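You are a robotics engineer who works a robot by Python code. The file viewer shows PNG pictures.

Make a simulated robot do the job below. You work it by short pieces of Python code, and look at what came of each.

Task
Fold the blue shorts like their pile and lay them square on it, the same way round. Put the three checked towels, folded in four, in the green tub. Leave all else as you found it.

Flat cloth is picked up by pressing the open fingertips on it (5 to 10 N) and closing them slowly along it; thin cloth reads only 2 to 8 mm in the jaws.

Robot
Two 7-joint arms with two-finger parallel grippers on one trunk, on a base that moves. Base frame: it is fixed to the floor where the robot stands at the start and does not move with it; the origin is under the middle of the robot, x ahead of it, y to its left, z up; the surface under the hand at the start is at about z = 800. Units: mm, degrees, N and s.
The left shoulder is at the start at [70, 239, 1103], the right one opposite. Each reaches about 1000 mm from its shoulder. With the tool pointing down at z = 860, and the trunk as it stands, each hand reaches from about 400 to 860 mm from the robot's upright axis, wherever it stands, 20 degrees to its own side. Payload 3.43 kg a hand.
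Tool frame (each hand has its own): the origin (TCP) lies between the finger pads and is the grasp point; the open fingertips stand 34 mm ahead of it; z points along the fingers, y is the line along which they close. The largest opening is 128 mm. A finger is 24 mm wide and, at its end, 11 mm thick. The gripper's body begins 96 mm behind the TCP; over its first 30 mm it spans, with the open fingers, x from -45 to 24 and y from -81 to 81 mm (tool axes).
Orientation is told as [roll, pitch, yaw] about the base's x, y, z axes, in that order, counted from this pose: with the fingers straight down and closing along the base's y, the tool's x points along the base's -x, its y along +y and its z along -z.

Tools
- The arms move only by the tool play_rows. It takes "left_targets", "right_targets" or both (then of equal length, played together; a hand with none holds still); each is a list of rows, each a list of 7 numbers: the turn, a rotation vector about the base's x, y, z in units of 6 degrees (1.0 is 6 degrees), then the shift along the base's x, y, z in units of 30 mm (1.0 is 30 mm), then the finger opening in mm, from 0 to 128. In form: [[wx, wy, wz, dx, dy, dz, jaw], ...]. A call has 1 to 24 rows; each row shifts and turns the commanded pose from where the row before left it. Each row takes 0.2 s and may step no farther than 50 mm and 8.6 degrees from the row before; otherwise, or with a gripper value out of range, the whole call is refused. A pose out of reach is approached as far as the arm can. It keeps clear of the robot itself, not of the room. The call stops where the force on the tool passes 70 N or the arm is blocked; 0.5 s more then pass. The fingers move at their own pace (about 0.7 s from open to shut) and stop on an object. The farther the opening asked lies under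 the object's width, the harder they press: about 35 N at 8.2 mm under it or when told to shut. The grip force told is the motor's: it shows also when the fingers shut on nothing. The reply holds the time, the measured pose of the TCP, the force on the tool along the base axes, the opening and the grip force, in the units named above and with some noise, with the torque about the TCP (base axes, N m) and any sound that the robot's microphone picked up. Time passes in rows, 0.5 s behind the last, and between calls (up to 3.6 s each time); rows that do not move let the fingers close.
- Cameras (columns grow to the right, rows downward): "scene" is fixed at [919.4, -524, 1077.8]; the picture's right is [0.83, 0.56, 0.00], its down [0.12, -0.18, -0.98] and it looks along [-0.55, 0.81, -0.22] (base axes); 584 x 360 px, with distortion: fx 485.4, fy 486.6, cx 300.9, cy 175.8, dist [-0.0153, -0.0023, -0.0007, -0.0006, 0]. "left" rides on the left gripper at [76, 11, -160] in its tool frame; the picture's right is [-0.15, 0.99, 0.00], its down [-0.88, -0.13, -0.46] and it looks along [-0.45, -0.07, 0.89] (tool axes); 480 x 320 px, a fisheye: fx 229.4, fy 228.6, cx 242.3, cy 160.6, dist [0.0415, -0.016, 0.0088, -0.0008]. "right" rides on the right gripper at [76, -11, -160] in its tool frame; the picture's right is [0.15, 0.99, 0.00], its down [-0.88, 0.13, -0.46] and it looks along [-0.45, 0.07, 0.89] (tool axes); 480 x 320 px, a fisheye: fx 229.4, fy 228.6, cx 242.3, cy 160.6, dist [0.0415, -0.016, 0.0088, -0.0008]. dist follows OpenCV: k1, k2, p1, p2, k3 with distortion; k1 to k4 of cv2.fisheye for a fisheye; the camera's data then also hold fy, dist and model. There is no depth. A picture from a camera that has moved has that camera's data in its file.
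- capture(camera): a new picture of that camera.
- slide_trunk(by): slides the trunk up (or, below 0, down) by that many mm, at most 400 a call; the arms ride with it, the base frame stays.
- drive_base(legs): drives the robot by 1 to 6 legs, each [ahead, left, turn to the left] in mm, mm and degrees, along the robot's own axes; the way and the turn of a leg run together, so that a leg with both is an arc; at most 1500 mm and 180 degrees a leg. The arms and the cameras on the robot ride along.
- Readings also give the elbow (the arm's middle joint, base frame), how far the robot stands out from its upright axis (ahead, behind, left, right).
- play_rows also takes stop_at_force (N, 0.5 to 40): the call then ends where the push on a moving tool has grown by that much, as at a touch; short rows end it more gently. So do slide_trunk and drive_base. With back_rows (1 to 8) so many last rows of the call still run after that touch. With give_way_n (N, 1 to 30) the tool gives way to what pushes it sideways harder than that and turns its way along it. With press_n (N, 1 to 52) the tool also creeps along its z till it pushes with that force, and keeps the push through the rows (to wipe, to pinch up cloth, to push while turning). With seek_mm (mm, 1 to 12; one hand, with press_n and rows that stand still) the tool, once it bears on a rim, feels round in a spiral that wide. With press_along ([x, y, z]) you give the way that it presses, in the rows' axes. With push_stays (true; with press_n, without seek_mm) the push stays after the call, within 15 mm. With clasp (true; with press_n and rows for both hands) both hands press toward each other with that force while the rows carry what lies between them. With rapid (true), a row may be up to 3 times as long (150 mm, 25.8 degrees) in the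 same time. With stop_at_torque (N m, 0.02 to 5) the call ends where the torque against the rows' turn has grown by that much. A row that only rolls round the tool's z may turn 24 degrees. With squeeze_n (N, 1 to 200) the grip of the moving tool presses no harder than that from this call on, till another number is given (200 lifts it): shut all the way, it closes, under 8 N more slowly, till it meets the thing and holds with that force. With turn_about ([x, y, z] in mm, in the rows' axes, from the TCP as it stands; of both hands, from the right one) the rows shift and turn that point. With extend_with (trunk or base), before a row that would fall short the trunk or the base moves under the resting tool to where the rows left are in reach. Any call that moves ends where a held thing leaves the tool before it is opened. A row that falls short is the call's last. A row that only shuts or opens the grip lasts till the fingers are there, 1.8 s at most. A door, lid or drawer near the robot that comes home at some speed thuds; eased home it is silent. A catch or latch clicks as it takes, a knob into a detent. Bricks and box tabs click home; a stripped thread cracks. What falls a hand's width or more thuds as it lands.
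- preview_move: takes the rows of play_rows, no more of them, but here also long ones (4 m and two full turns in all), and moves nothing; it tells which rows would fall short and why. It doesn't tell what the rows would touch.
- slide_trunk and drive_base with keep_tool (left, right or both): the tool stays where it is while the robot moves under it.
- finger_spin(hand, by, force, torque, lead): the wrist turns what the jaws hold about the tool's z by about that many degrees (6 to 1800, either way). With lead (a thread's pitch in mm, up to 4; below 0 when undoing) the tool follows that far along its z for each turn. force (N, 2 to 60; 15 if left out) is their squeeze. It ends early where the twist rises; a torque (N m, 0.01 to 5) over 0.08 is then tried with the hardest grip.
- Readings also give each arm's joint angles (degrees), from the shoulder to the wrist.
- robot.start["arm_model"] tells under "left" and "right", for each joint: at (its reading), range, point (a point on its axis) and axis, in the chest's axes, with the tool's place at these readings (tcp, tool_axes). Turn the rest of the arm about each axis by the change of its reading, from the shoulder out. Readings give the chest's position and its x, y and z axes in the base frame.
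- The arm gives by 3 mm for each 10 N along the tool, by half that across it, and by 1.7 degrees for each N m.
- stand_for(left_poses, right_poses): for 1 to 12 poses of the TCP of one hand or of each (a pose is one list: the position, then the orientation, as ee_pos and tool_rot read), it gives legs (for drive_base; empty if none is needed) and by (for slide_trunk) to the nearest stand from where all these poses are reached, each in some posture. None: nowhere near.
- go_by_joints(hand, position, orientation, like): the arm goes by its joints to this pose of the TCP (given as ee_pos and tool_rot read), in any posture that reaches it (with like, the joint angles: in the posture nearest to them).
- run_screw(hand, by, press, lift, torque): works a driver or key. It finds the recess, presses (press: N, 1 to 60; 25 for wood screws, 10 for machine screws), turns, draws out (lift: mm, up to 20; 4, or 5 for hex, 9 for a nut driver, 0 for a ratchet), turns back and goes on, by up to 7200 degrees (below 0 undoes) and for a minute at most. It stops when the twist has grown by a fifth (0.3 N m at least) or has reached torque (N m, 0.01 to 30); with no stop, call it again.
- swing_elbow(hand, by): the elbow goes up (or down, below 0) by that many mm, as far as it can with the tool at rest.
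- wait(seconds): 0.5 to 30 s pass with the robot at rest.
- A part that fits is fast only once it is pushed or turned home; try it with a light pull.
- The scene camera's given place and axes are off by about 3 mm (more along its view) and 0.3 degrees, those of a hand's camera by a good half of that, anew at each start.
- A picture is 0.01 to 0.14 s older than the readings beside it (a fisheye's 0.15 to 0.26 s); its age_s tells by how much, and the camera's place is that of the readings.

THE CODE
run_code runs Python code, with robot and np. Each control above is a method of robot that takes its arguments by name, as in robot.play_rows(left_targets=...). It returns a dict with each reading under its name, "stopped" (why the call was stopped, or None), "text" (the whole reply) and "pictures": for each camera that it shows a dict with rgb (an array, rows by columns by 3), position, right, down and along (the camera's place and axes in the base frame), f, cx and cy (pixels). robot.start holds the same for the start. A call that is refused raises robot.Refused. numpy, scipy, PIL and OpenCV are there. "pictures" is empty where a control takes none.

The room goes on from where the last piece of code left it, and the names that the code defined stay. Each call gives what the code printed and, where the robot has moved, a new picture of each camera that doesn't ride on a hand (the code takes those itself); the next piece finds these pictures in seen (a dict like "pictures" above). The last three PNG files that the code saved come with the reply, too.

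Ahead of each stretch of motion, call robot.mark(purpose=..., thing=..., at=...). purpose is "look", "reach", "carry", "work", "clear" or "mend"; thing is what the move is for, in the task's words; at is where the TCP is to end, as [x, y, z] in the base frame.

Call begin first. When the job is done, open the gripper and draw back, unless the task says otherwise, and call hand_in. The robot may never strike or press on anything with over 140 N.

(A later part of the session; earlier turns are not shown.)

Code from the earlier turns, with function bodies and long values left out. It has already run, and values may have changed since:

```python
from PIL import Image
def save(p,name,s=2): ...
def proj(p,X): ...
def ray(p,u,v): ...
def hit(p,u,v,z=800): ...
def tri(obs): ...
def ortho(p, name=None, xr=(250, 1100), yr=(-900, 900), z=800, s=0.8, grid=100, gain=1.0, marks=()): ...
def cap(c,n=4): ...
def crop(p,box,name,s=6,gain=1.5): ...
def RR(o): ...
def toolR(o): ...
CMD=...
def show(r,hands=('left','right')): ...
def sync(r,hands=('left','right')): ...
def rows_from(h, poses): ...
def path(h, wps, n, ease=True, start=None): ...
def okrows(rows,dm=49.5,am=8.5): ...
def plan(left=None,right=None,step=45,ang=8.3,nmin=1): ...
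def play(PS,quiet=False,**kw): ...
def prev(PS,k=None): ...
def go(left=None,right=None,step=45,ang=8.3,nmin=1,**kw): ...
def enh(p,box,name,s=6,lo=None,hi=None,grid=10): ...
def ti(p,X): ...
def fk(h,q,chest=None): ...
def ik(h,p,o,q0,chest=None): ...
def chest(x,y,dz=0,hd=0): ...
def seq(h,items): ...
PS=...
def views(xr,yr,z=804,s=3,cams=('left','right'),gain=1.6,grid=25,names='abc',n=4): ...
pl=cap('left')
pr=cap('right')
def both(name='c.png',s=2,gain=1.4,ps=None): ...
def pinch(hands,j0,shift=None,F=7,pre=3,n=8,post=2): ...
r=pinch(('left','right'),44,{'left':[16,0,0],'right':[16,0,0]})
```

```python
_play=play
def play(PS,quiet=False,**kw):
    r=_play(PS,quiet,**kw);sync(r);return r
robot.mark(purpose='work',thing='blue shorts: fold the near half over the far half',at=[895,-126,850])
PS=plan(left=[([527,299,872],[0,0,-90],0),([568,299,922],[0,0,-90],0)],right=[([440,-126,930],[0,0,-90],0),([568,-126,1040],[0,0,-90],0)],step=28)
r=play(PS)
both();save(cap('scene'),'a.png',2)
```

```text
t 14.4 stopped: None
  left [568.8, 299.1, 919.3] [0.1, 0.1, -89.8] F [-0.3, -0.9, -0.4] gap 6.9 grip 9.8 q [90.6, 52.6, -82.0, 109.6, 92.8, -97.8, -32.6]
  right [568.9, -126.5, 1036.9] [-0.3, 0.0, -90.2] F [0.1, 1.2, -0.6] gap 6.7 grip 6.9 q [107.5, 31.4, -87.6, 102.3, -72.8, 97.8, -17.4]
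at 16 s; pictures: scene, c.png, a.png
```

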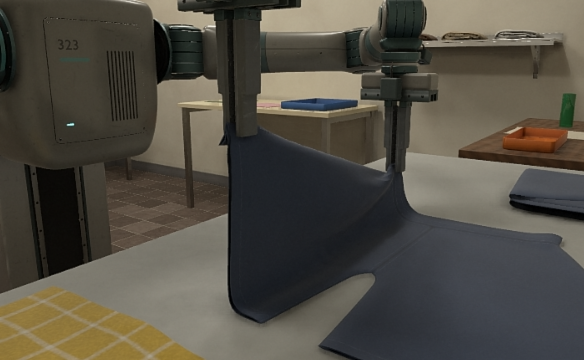

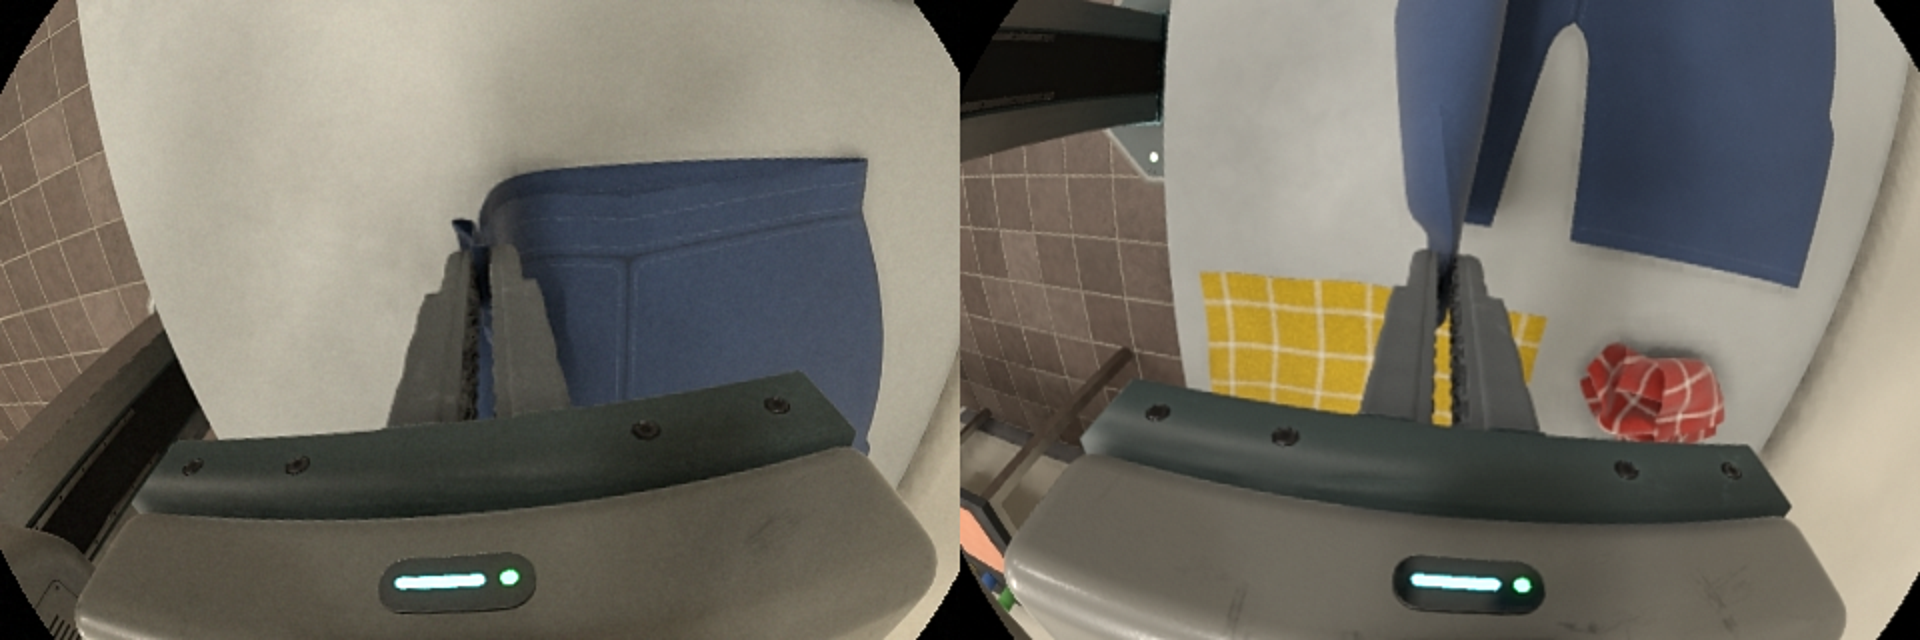

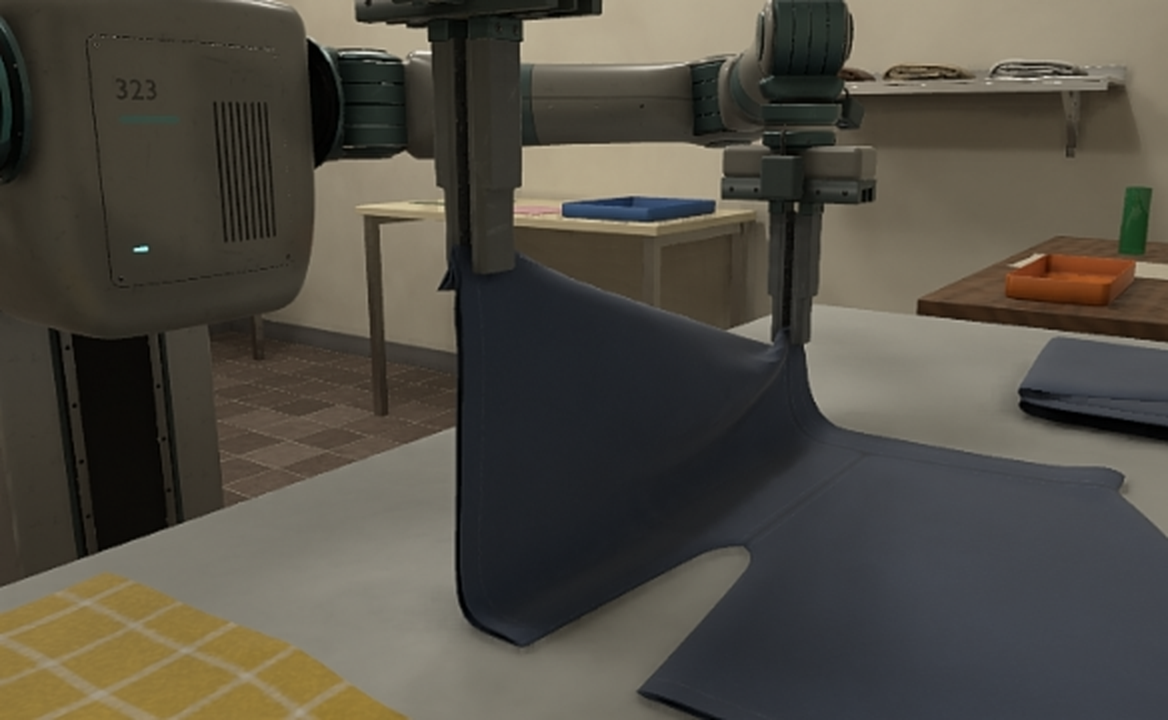

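```python
print({h:(CMD[h]['p'],CMD[h]['j']) for h in CMD})
r=go(left=[([574,299,926],[0,0,-90],0)],right=[([586,-118,1070],[0,0,-90],0)],step=25)
r=robot.drive_base(legs=[[150,0,0]]);sync(r);print(r['text'])
both();save(cap('scene'),'a.png',2)
```

```text
{'left': (array([568.8, 299.1, 919.3]), 0.0), 'right': (array([ 568.9, -126.5, 1036.9]), 0.0)}
t 16.4 stopped: None
  left [573.9, 299.1, 926.2] [0.1, 0.1, -89.7] F [-0.3, -1.0, -0.2] gap 6.9 grip 9.7 q [91.1, 52.1, -81.7, 108.5, 93.2, -98.4, -33.1]
  right [585.4, -117.9, 1070.2] [0.4, -0.1, -90.2] F [0.0, 0.9, -2.0] gap 6.7 grip 6.6 q [109.7, 28.8, -86.5, 96.8, -71.8, 100.4, -19.7]
t: 18.1
left_ee_pos: [726.5, 299.1, 925.2]
left_tool_rot: [0.0, 0.1, -89.7]
left_contact_force: [0.2, -1.2, 0.2]
left_moment: [-0.01, 0.01, 0.01]
left_finger_gap: 6.9
left_grip_force: 10.2
left_joint angles: [91.2, 52.3, -81.7, 108.9, 93.3, -98.5, -32.9]
left_elbow: [509.0, 559.0, 1114.0]
right_ee_pos: [738.6, -117.8, 1069.0]
right_tool_rot: [0.3, -0.1, -90.2]
right_contact_force: [0.8, 1.1, -1.2]
right_moment: [-0.02, 0.1, -0.01]
right_finger_gap: 6.7
right_grip_force: 6.5
right_joint angles: [109.8, 28.9, -86.4, 97.1, -71.7, 100.4, -19.4]
right_elbow: [588.0, -418.0, 1238.0]
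trunk travel left (down, up): [-584.0, 356.0]
robot x, y, heading: [149.5, -2.8, -0.0]
stands out: [650.0, 300.0, 640.0, 490.0]
chest position: [159.9, 0.8, 1103.1]
chest axes: [[1.0, 0.0001, -0.0081], [-0.0001, 1.0, -0.0007], [0.0081, 0.0007, 1.0]]
at 20 s; pictures: scene, c.png, a.png
```

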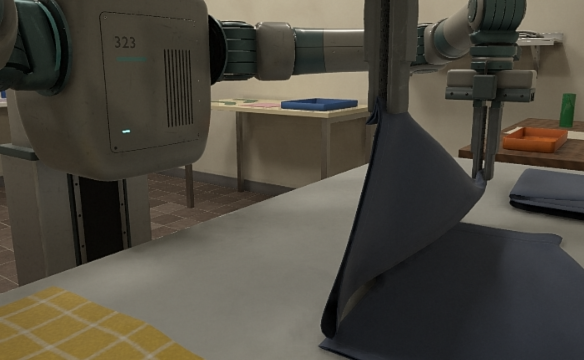

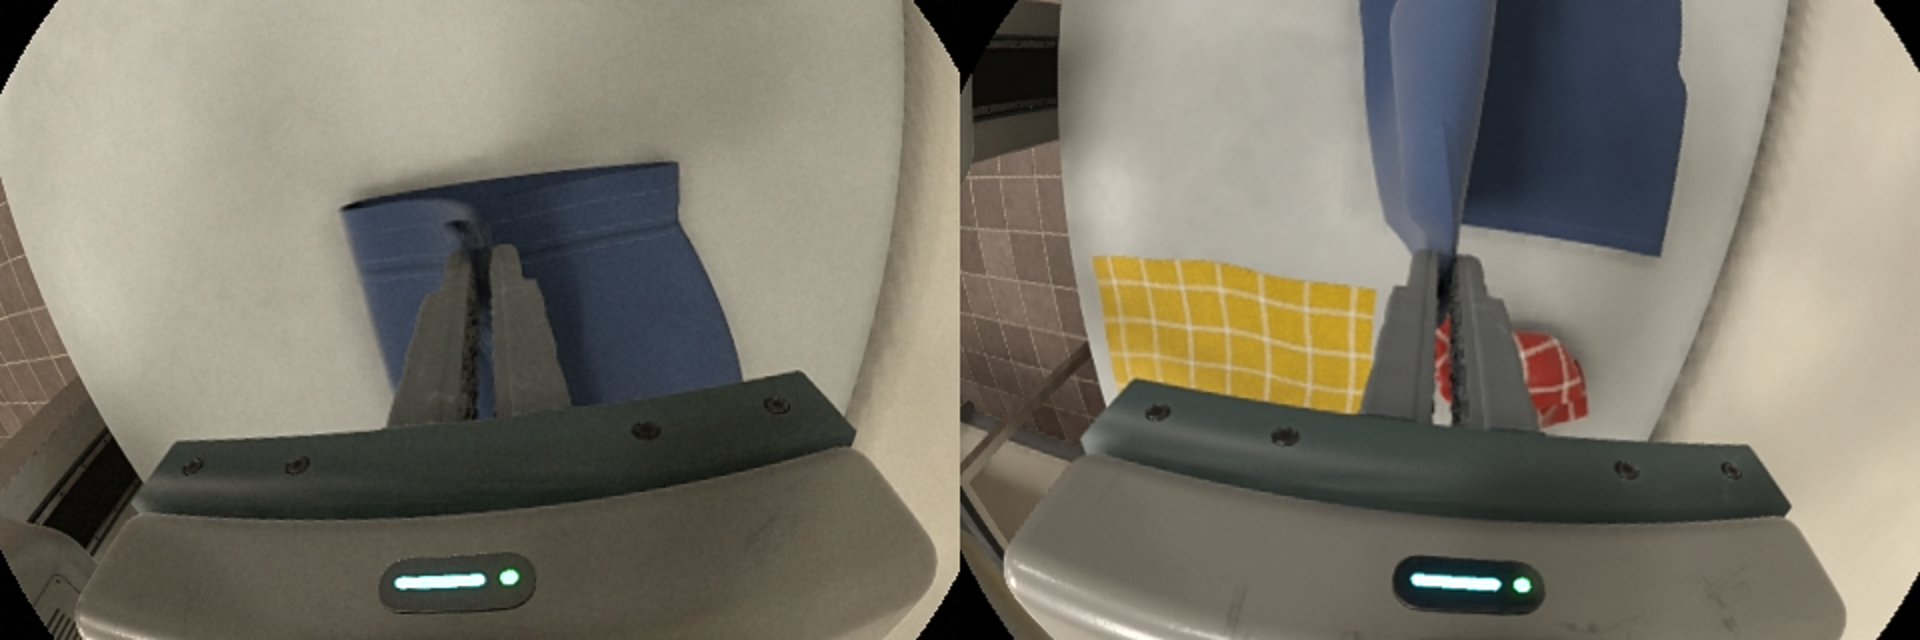

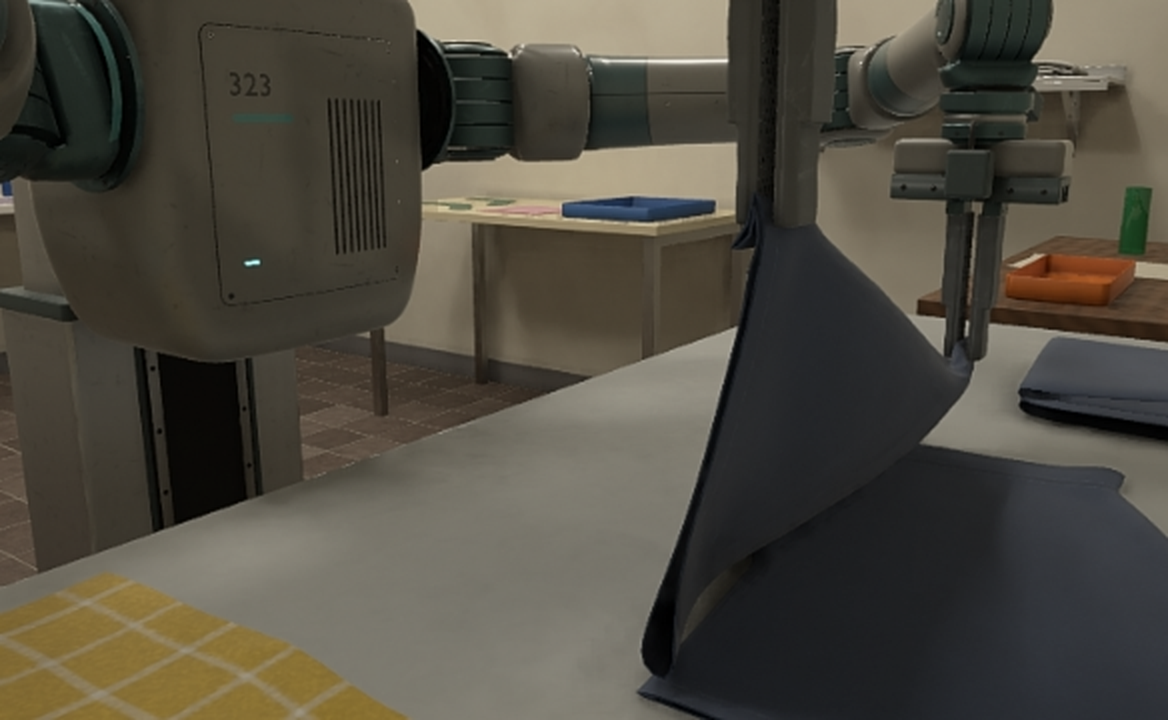

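```python
pl=cap('left');pr=cap('right')
ortho(pl,'a.png',xr=(580,1000),yr=(100,400),z=808,s=2.5,gain=1.6,grid=50)
ortho(pr,'b.png',xr=(580,1000),yr=(-230,120),z=806,s=2.5,gain=1.6,grid=50)
def tcp(tip,o): return np.array(tip,float)-34*toolR(o)[:,2]
for pit in (10,15,20):
    o=[0,pit,-90]
    PS=plan(left=[(tcp([765,299,850],[0,pit*.6,-90]),[0,pit*.6,-90],0),(tcp([776,299,815],o),o,0)],right=[(tcp([850,-122,925],[0,pit*.5,-90]),[0,pit*.5,-90],0),(tcp([900,-126,814],o),o,0)],step=25)
    prev(PS)
```

```text
every row is in reach
every row is in reach
every row is in reach
at 20 s; pictures: scene, a.png, b.png
```

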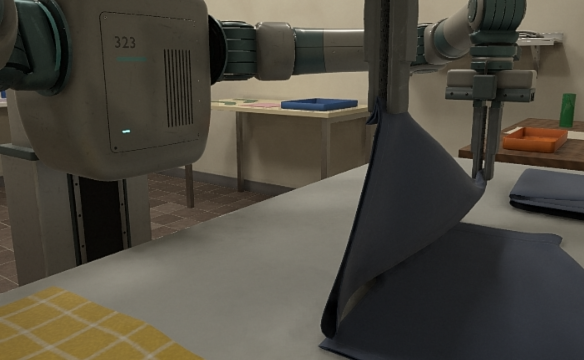

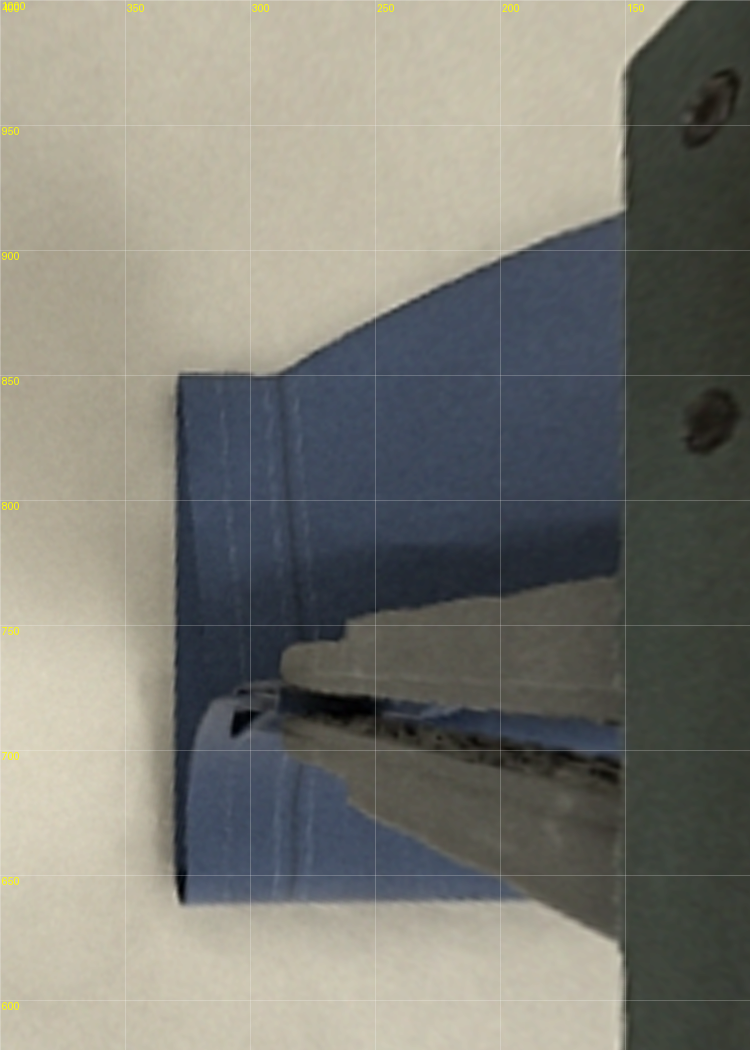

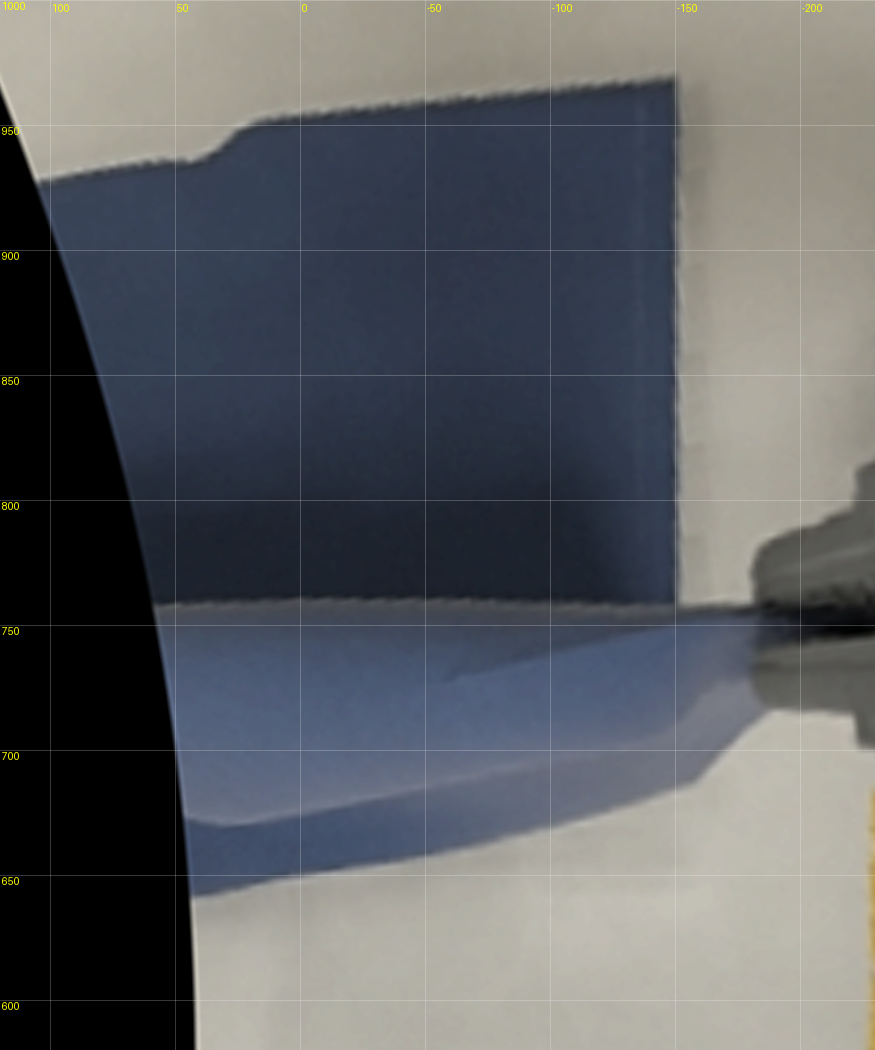

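```python
o=[0,20,-90]
PS=plan(left=[(tcp([766,299,858],[0,12,-90]),[0,12,-90],0),(tcp([786,299,818],o),o,0)],right=[(tcp([845,-122,948],[0,9,-90]),[0,9,-90],0),(tcp([907,-126,816],o),o,0)],step=25)
prev(PS);r=play(PS)
both();save(cap('scene'),'a.png',2)
```

```text
every row is in reach
t 22.9 stopped: None
  left [784.1, 286.2, 851.8] [0.3, 20.0, -89.9] F [0.2, -1.4, 1.3] gap 7.0 grip 9.6 q [91.6, 37.9, -96.5, 97.3, 79.9, -101.3, -31.1]
  right [904.9, -138.1, 849.5] [0.1, 20.0, -90.0] F [1.0, 2.0, 0.5] gap 6.7 grip 7.1 q [85.4, 27.0, -85.3, 66.0, -79.2, 78.0, -52.8]
at 23 s; pictures: scene, c.png, a.png
```

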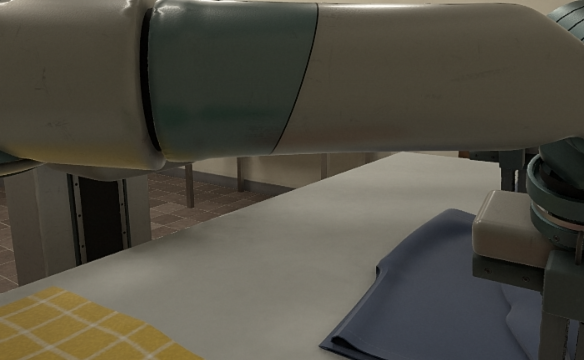

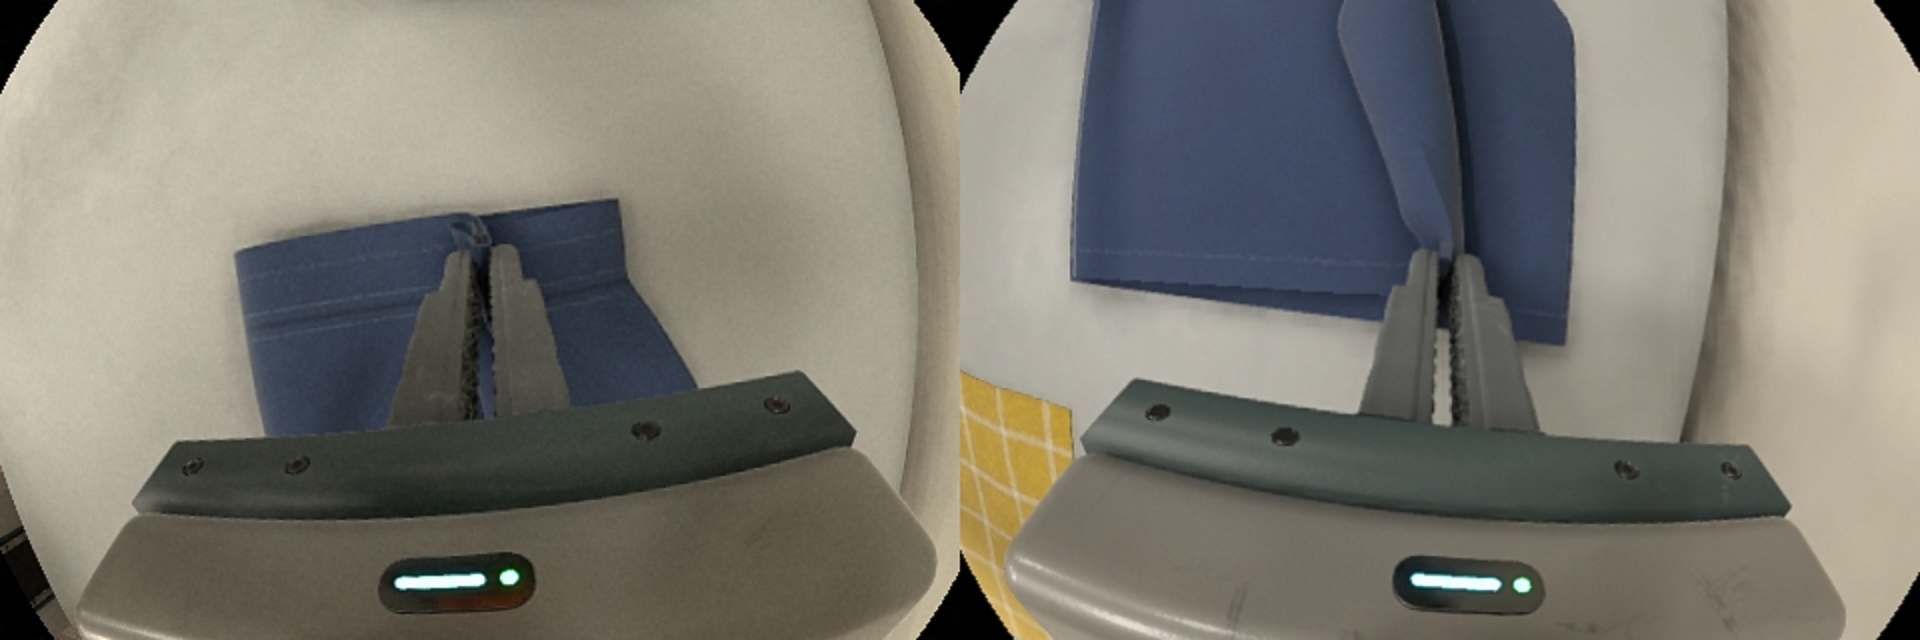

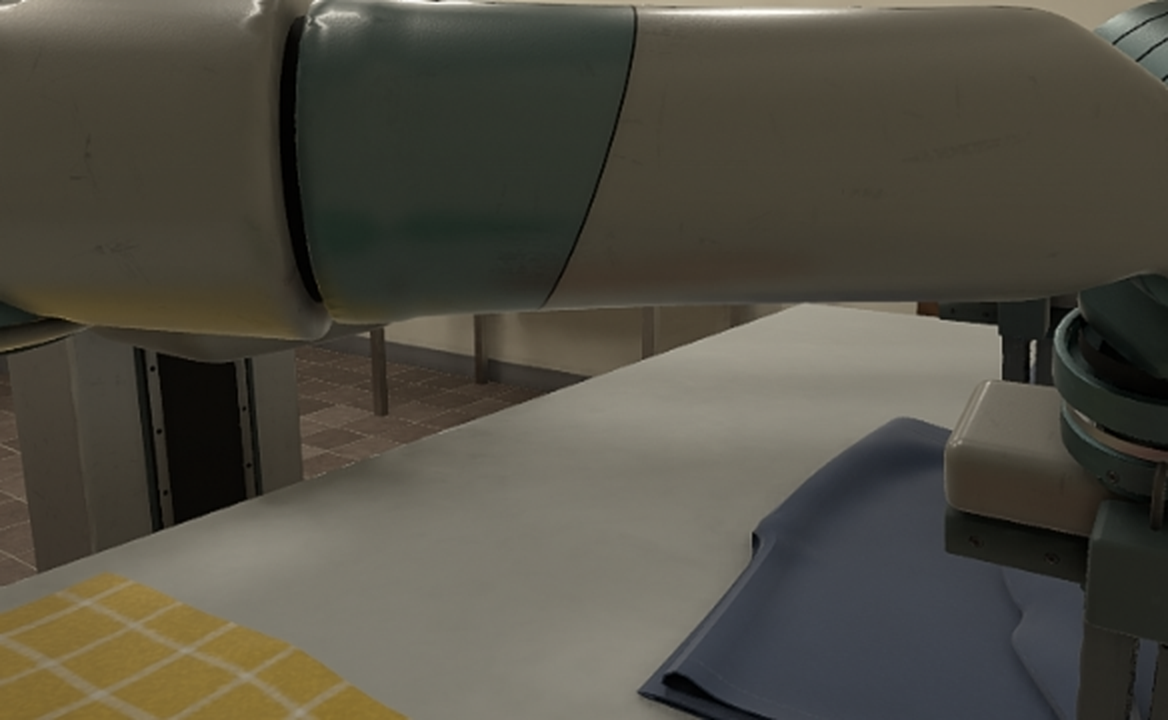

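```python
o=[0,0,-90]
robot.mark(purpose='clear',thing='blue shorts: let go of the side seam, brushing it outward',at=[945,-128,850])
r=go(left=[(tcp([790,299,815],o),o,0)],right=[(tcp([909,-129,814],o),o,0)],nmin=3)
r=go(left=[(tcp([796,299,813],o),o,60)],right=[(tcp([915,-129,812],o),o,60)],nmin=3)
both()
```

```text
t 24.4 stopped: None
  left [790.2, 299.7, 848.9] [-0.3, 0.1, -90.0] F [-0.5, -1.9, 1.9] gap 7.0 grip 10.6 q [87.5, 46.6, -88.5, 95.1, 88.1, -90.0, -41.6]
  right [909.6, -128.2, 847.6] [-0.1, -0.3, -89.9] F [-0.2, 1.8, 1.1] gap 6.7 grip 7.2 q [90.6, 17.5, -94.2, 61.3, -87.9, 86.7, -46.3]
t 25.4 stopped: None
  left [796.0, 299.3, 846.0] [0.2, -0.1, -90.0] F [-0.7, 0.1, 0.1] gap 60.3 grip 0.0 q [87.1, 46.4, -88.4, 94.3, 87.7, -89.3, -42.0]
  right [914.4, -129.2, 846.1] [0.0, 0.0, -89.9] F [-0.1, 0.2, 0.6] gap 59.8 grip 0.1 q [90.4, 17.1, -94.1, 60.0, -87.9, 86.5, -47.2]
at 25 s; pictures: scene, c.png
```

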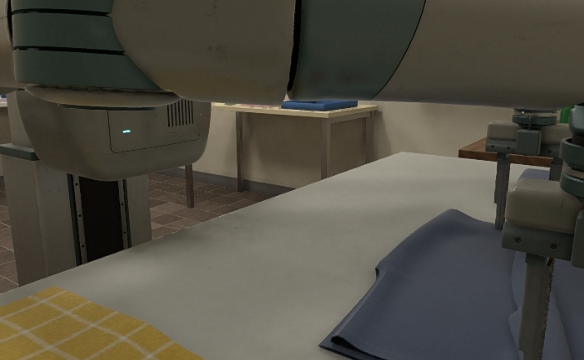

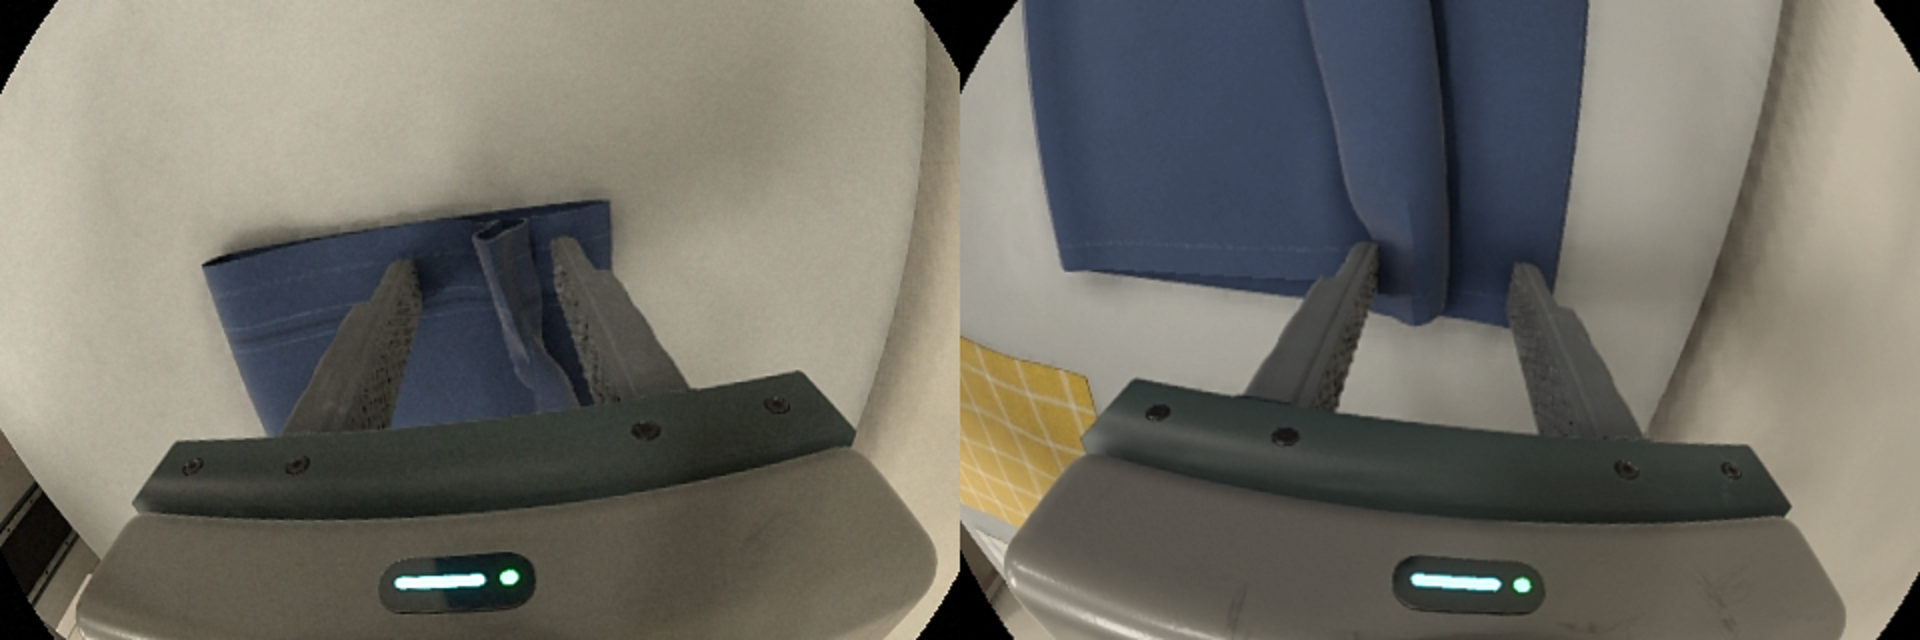

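```python
def inner(tip,roll,j):
    o=[roll,0,-90];T=toolR(o);ax=T[:,1]*np.sign(T[0,1])
    return (tcp(np.array(tip)+ax*j/2,o),o,j)
PS=plan(left=[inner([800,299,815],12,64),inner([845,299,816],20,64)],right=[inner([915,-125,813],12,64),inner([962,-122,814],20,64)],step=14)
prev(PS);r=play(PS)
both()
```

```text
every row is in reach
t 27.8 stopped: None
  left [863.5, 299.3, 859.2] [19.8, 0.2, -89.9] F [-0.4, 1.1, 0.3] gap 63.4 grip 0.1 q [87.6, 47.3, -88.8, 96.9, 72.6, -77.0, -38.6]
  right [980.9, -122.1, 857.1] [20.0, 0.6, -89.9] F [-0.5, 0.5, 0.0] gap 62.7 grip 0.1 q [91.1, 18.4, -95.4, 64.4, -101.6, 71.6, -41.2]
at 28 s; pictures: scene, c.png
```

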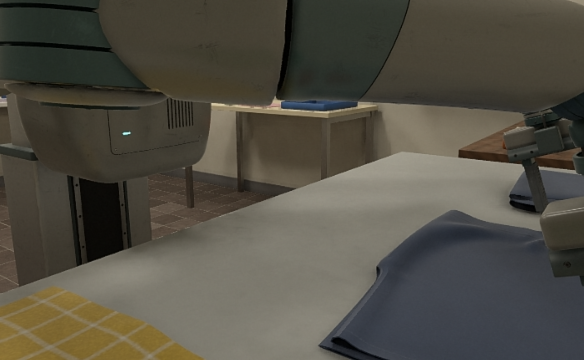

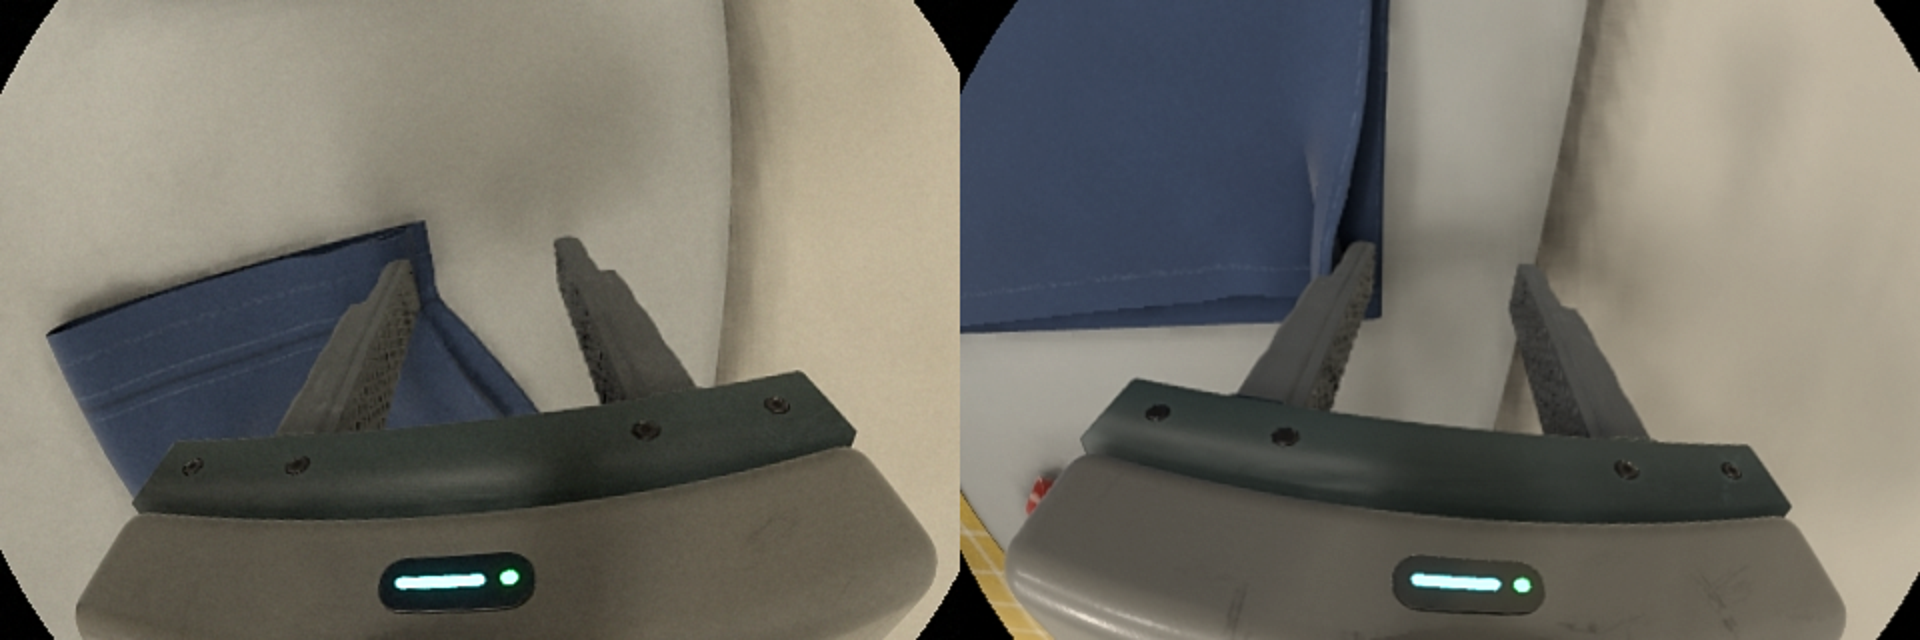

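```python
robot.mark(purpose='reach',thing='blue shorts, both edges at the cross-fold line',at=[898,57,845])
PS=plan(left=[([850,295,905],[12,0,-85],62),([720,170,985],[0,0,-30],60)],right=[([962,-118,905],[12,0,-85],62),([880,-40,985],[0,0,-30],60)])
prev(PS);r=play(PS)
pl=cap('left');pr=cap('right')
ortho(pl,'a.png',xr=(580,1000),yr=(-230,400),z=808,s=2,gain=1.6,grid=50)
ortho(pr,'b.png',xr=(580,1000),yr=(-230,400),z=808,s=2,gain=1.6,grid=50)
both(ps=(pl,pr))
```

```text
every row is in reach
t 30.3 stopped: None
  left [719.8, 169.5, 984.9] [0.2, -0.2, -30.0] F [-0.1, 0.1, 0.2] gap 60.3 grip 0.1 q [98.5, 37.0, -82.5, 107.3, 99.8, -99.9, 41.4]
  right [879.5, -39.8, 984.9] [0.2, -0.4, -29.8] F [0.7, -0.1, -0.6] gap 59.8 grip 0.1 q [100.2, 10.3, -89.1, 61.9, -83.0, 96.7, -98.1]
at 30 s; pictures: scene, a.png, b.png, c.png
```

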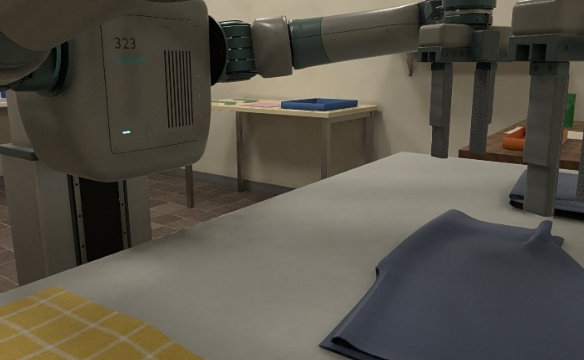

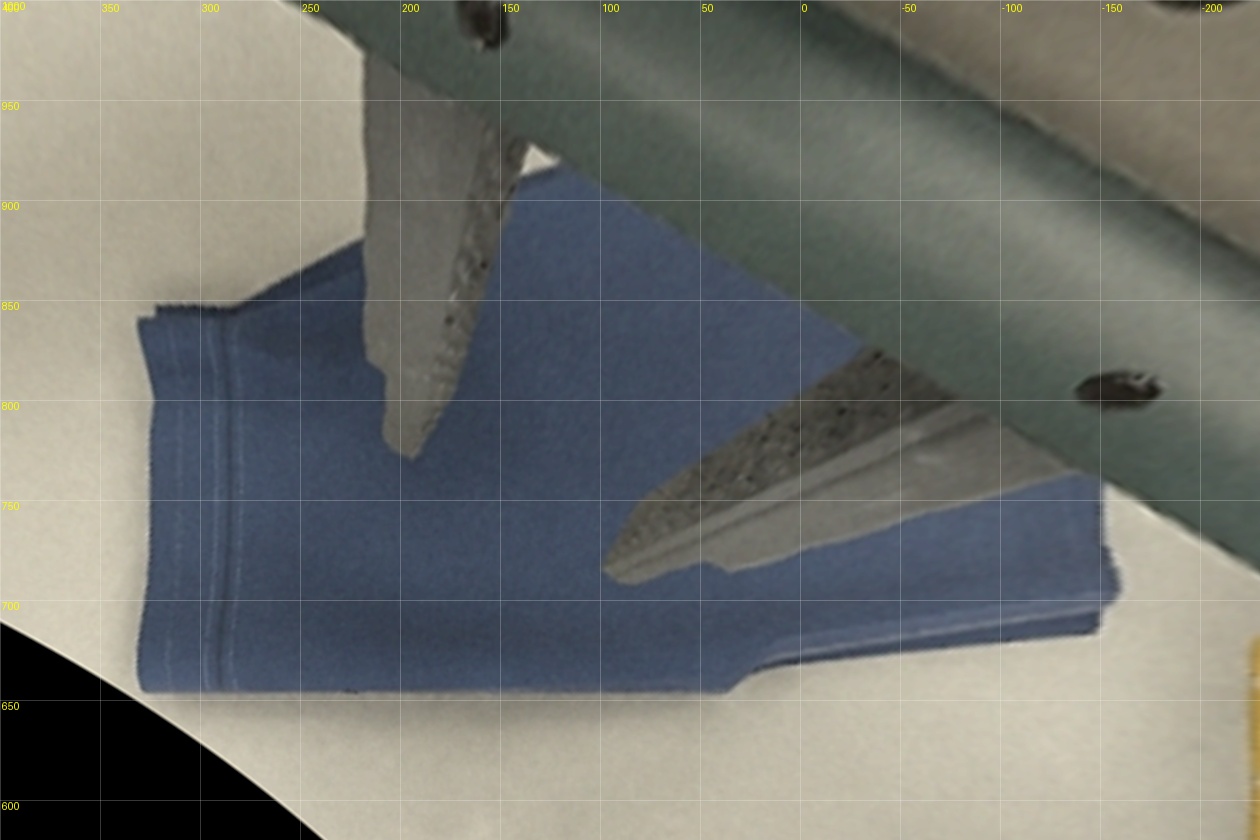

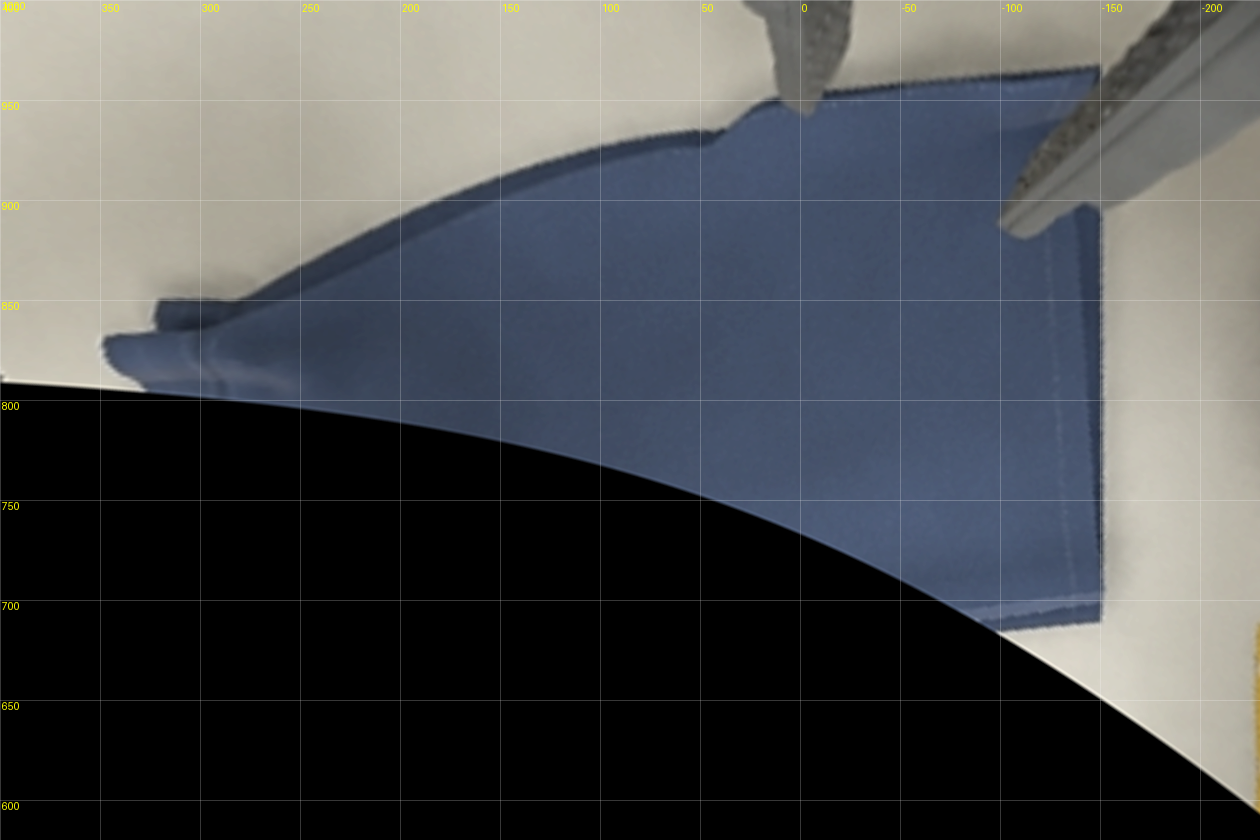

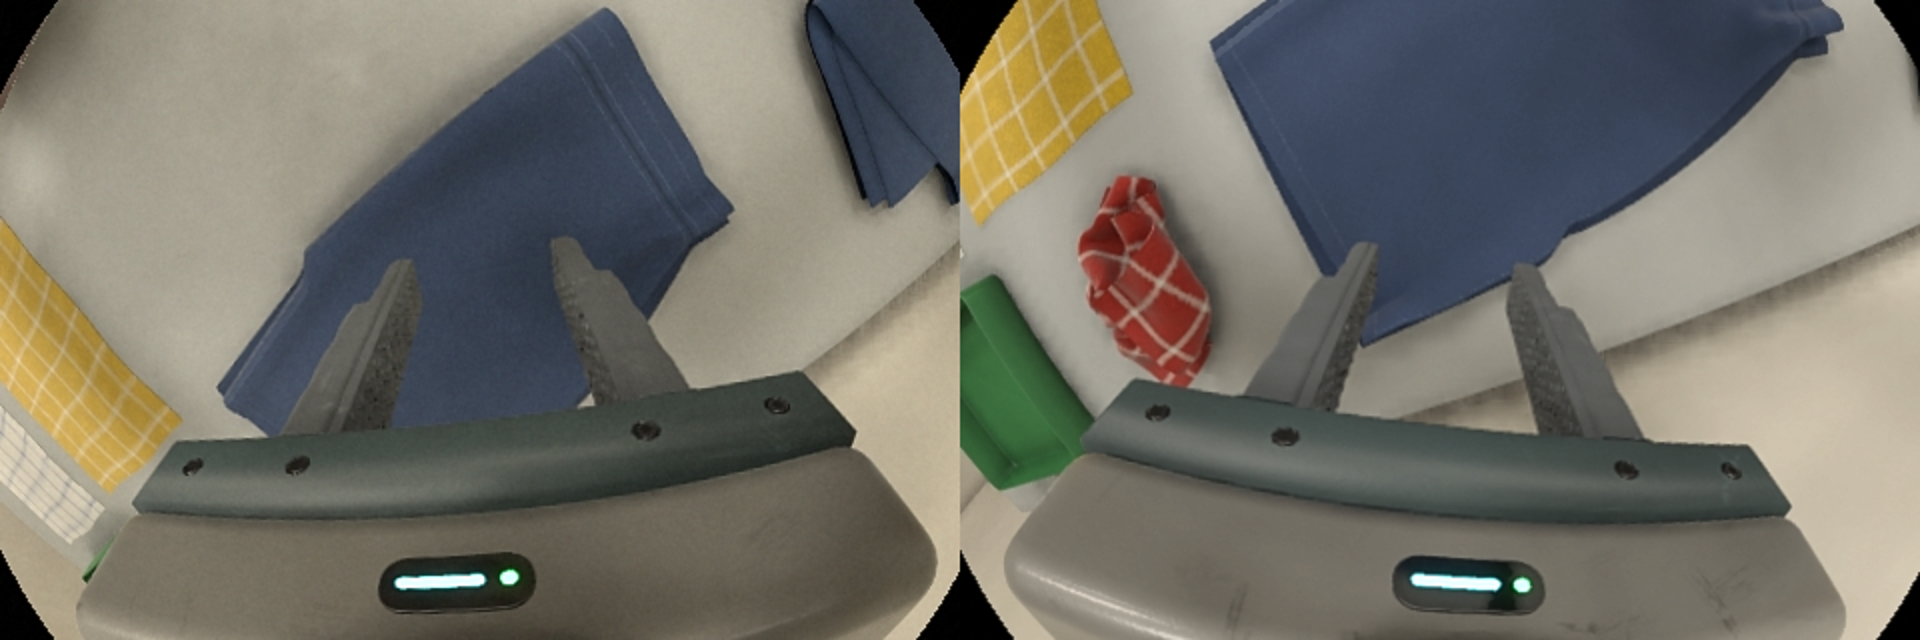

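```python
PS=plan(left=[([688,66,900],[0,0,-4],60),([686,58,846],[0,0,0],60)],right=[([902,50,900],[0,0,-4],60),([903,58,846],[0,0,0],60)],step=35)
prev(PS);r=play(PS)
both('a.png')
r=pinch(('left','right'),60,F=9,pre=5,n=10)
both();save(cap('scene'),'b.png',2)
```

```text
every row is in reach
t 33.2 stopped: None
  left [686.4, 58.5, 846.1] [0.1, 0.3, -0.2] F [-0.3, 0.1, 0.5] gap 60.3 grip 0.0 q [89.2, 24.9, -91.6, 110.4, 88.6, -88.6, 85.3]
  right [902.8, 57.0, 846.2] [0.0, 0.2, -0.2] F [0.6, 0.5, 0.0] gap 59.8 grip 0.0 q [89.6, -5.3, -92.5, 41.7, -88.5, 88.0, -132.8]
t 41.9 stopped: None
  left [686.1, 57.2, 839.0] [-0.1, 0.0, -0.2] F [1.7, -0.8, 8.3] gap 8.8 grip 13.0 q [88.3, 24.8, -91.8, 110.2, 87.5, -88.2, 85.3]
  right [901.6, 57.5, 838.6] [0.0, 0.2, 0.0] F [-2.1, -0.4, 9.2] gap 8.6 grip 15.9 q [88.9, -5.5, -92.7, 41.1, -88.7, 87.4, -133.3]
at 42 s; pictures: scene, a.png, c.png, b.png
```

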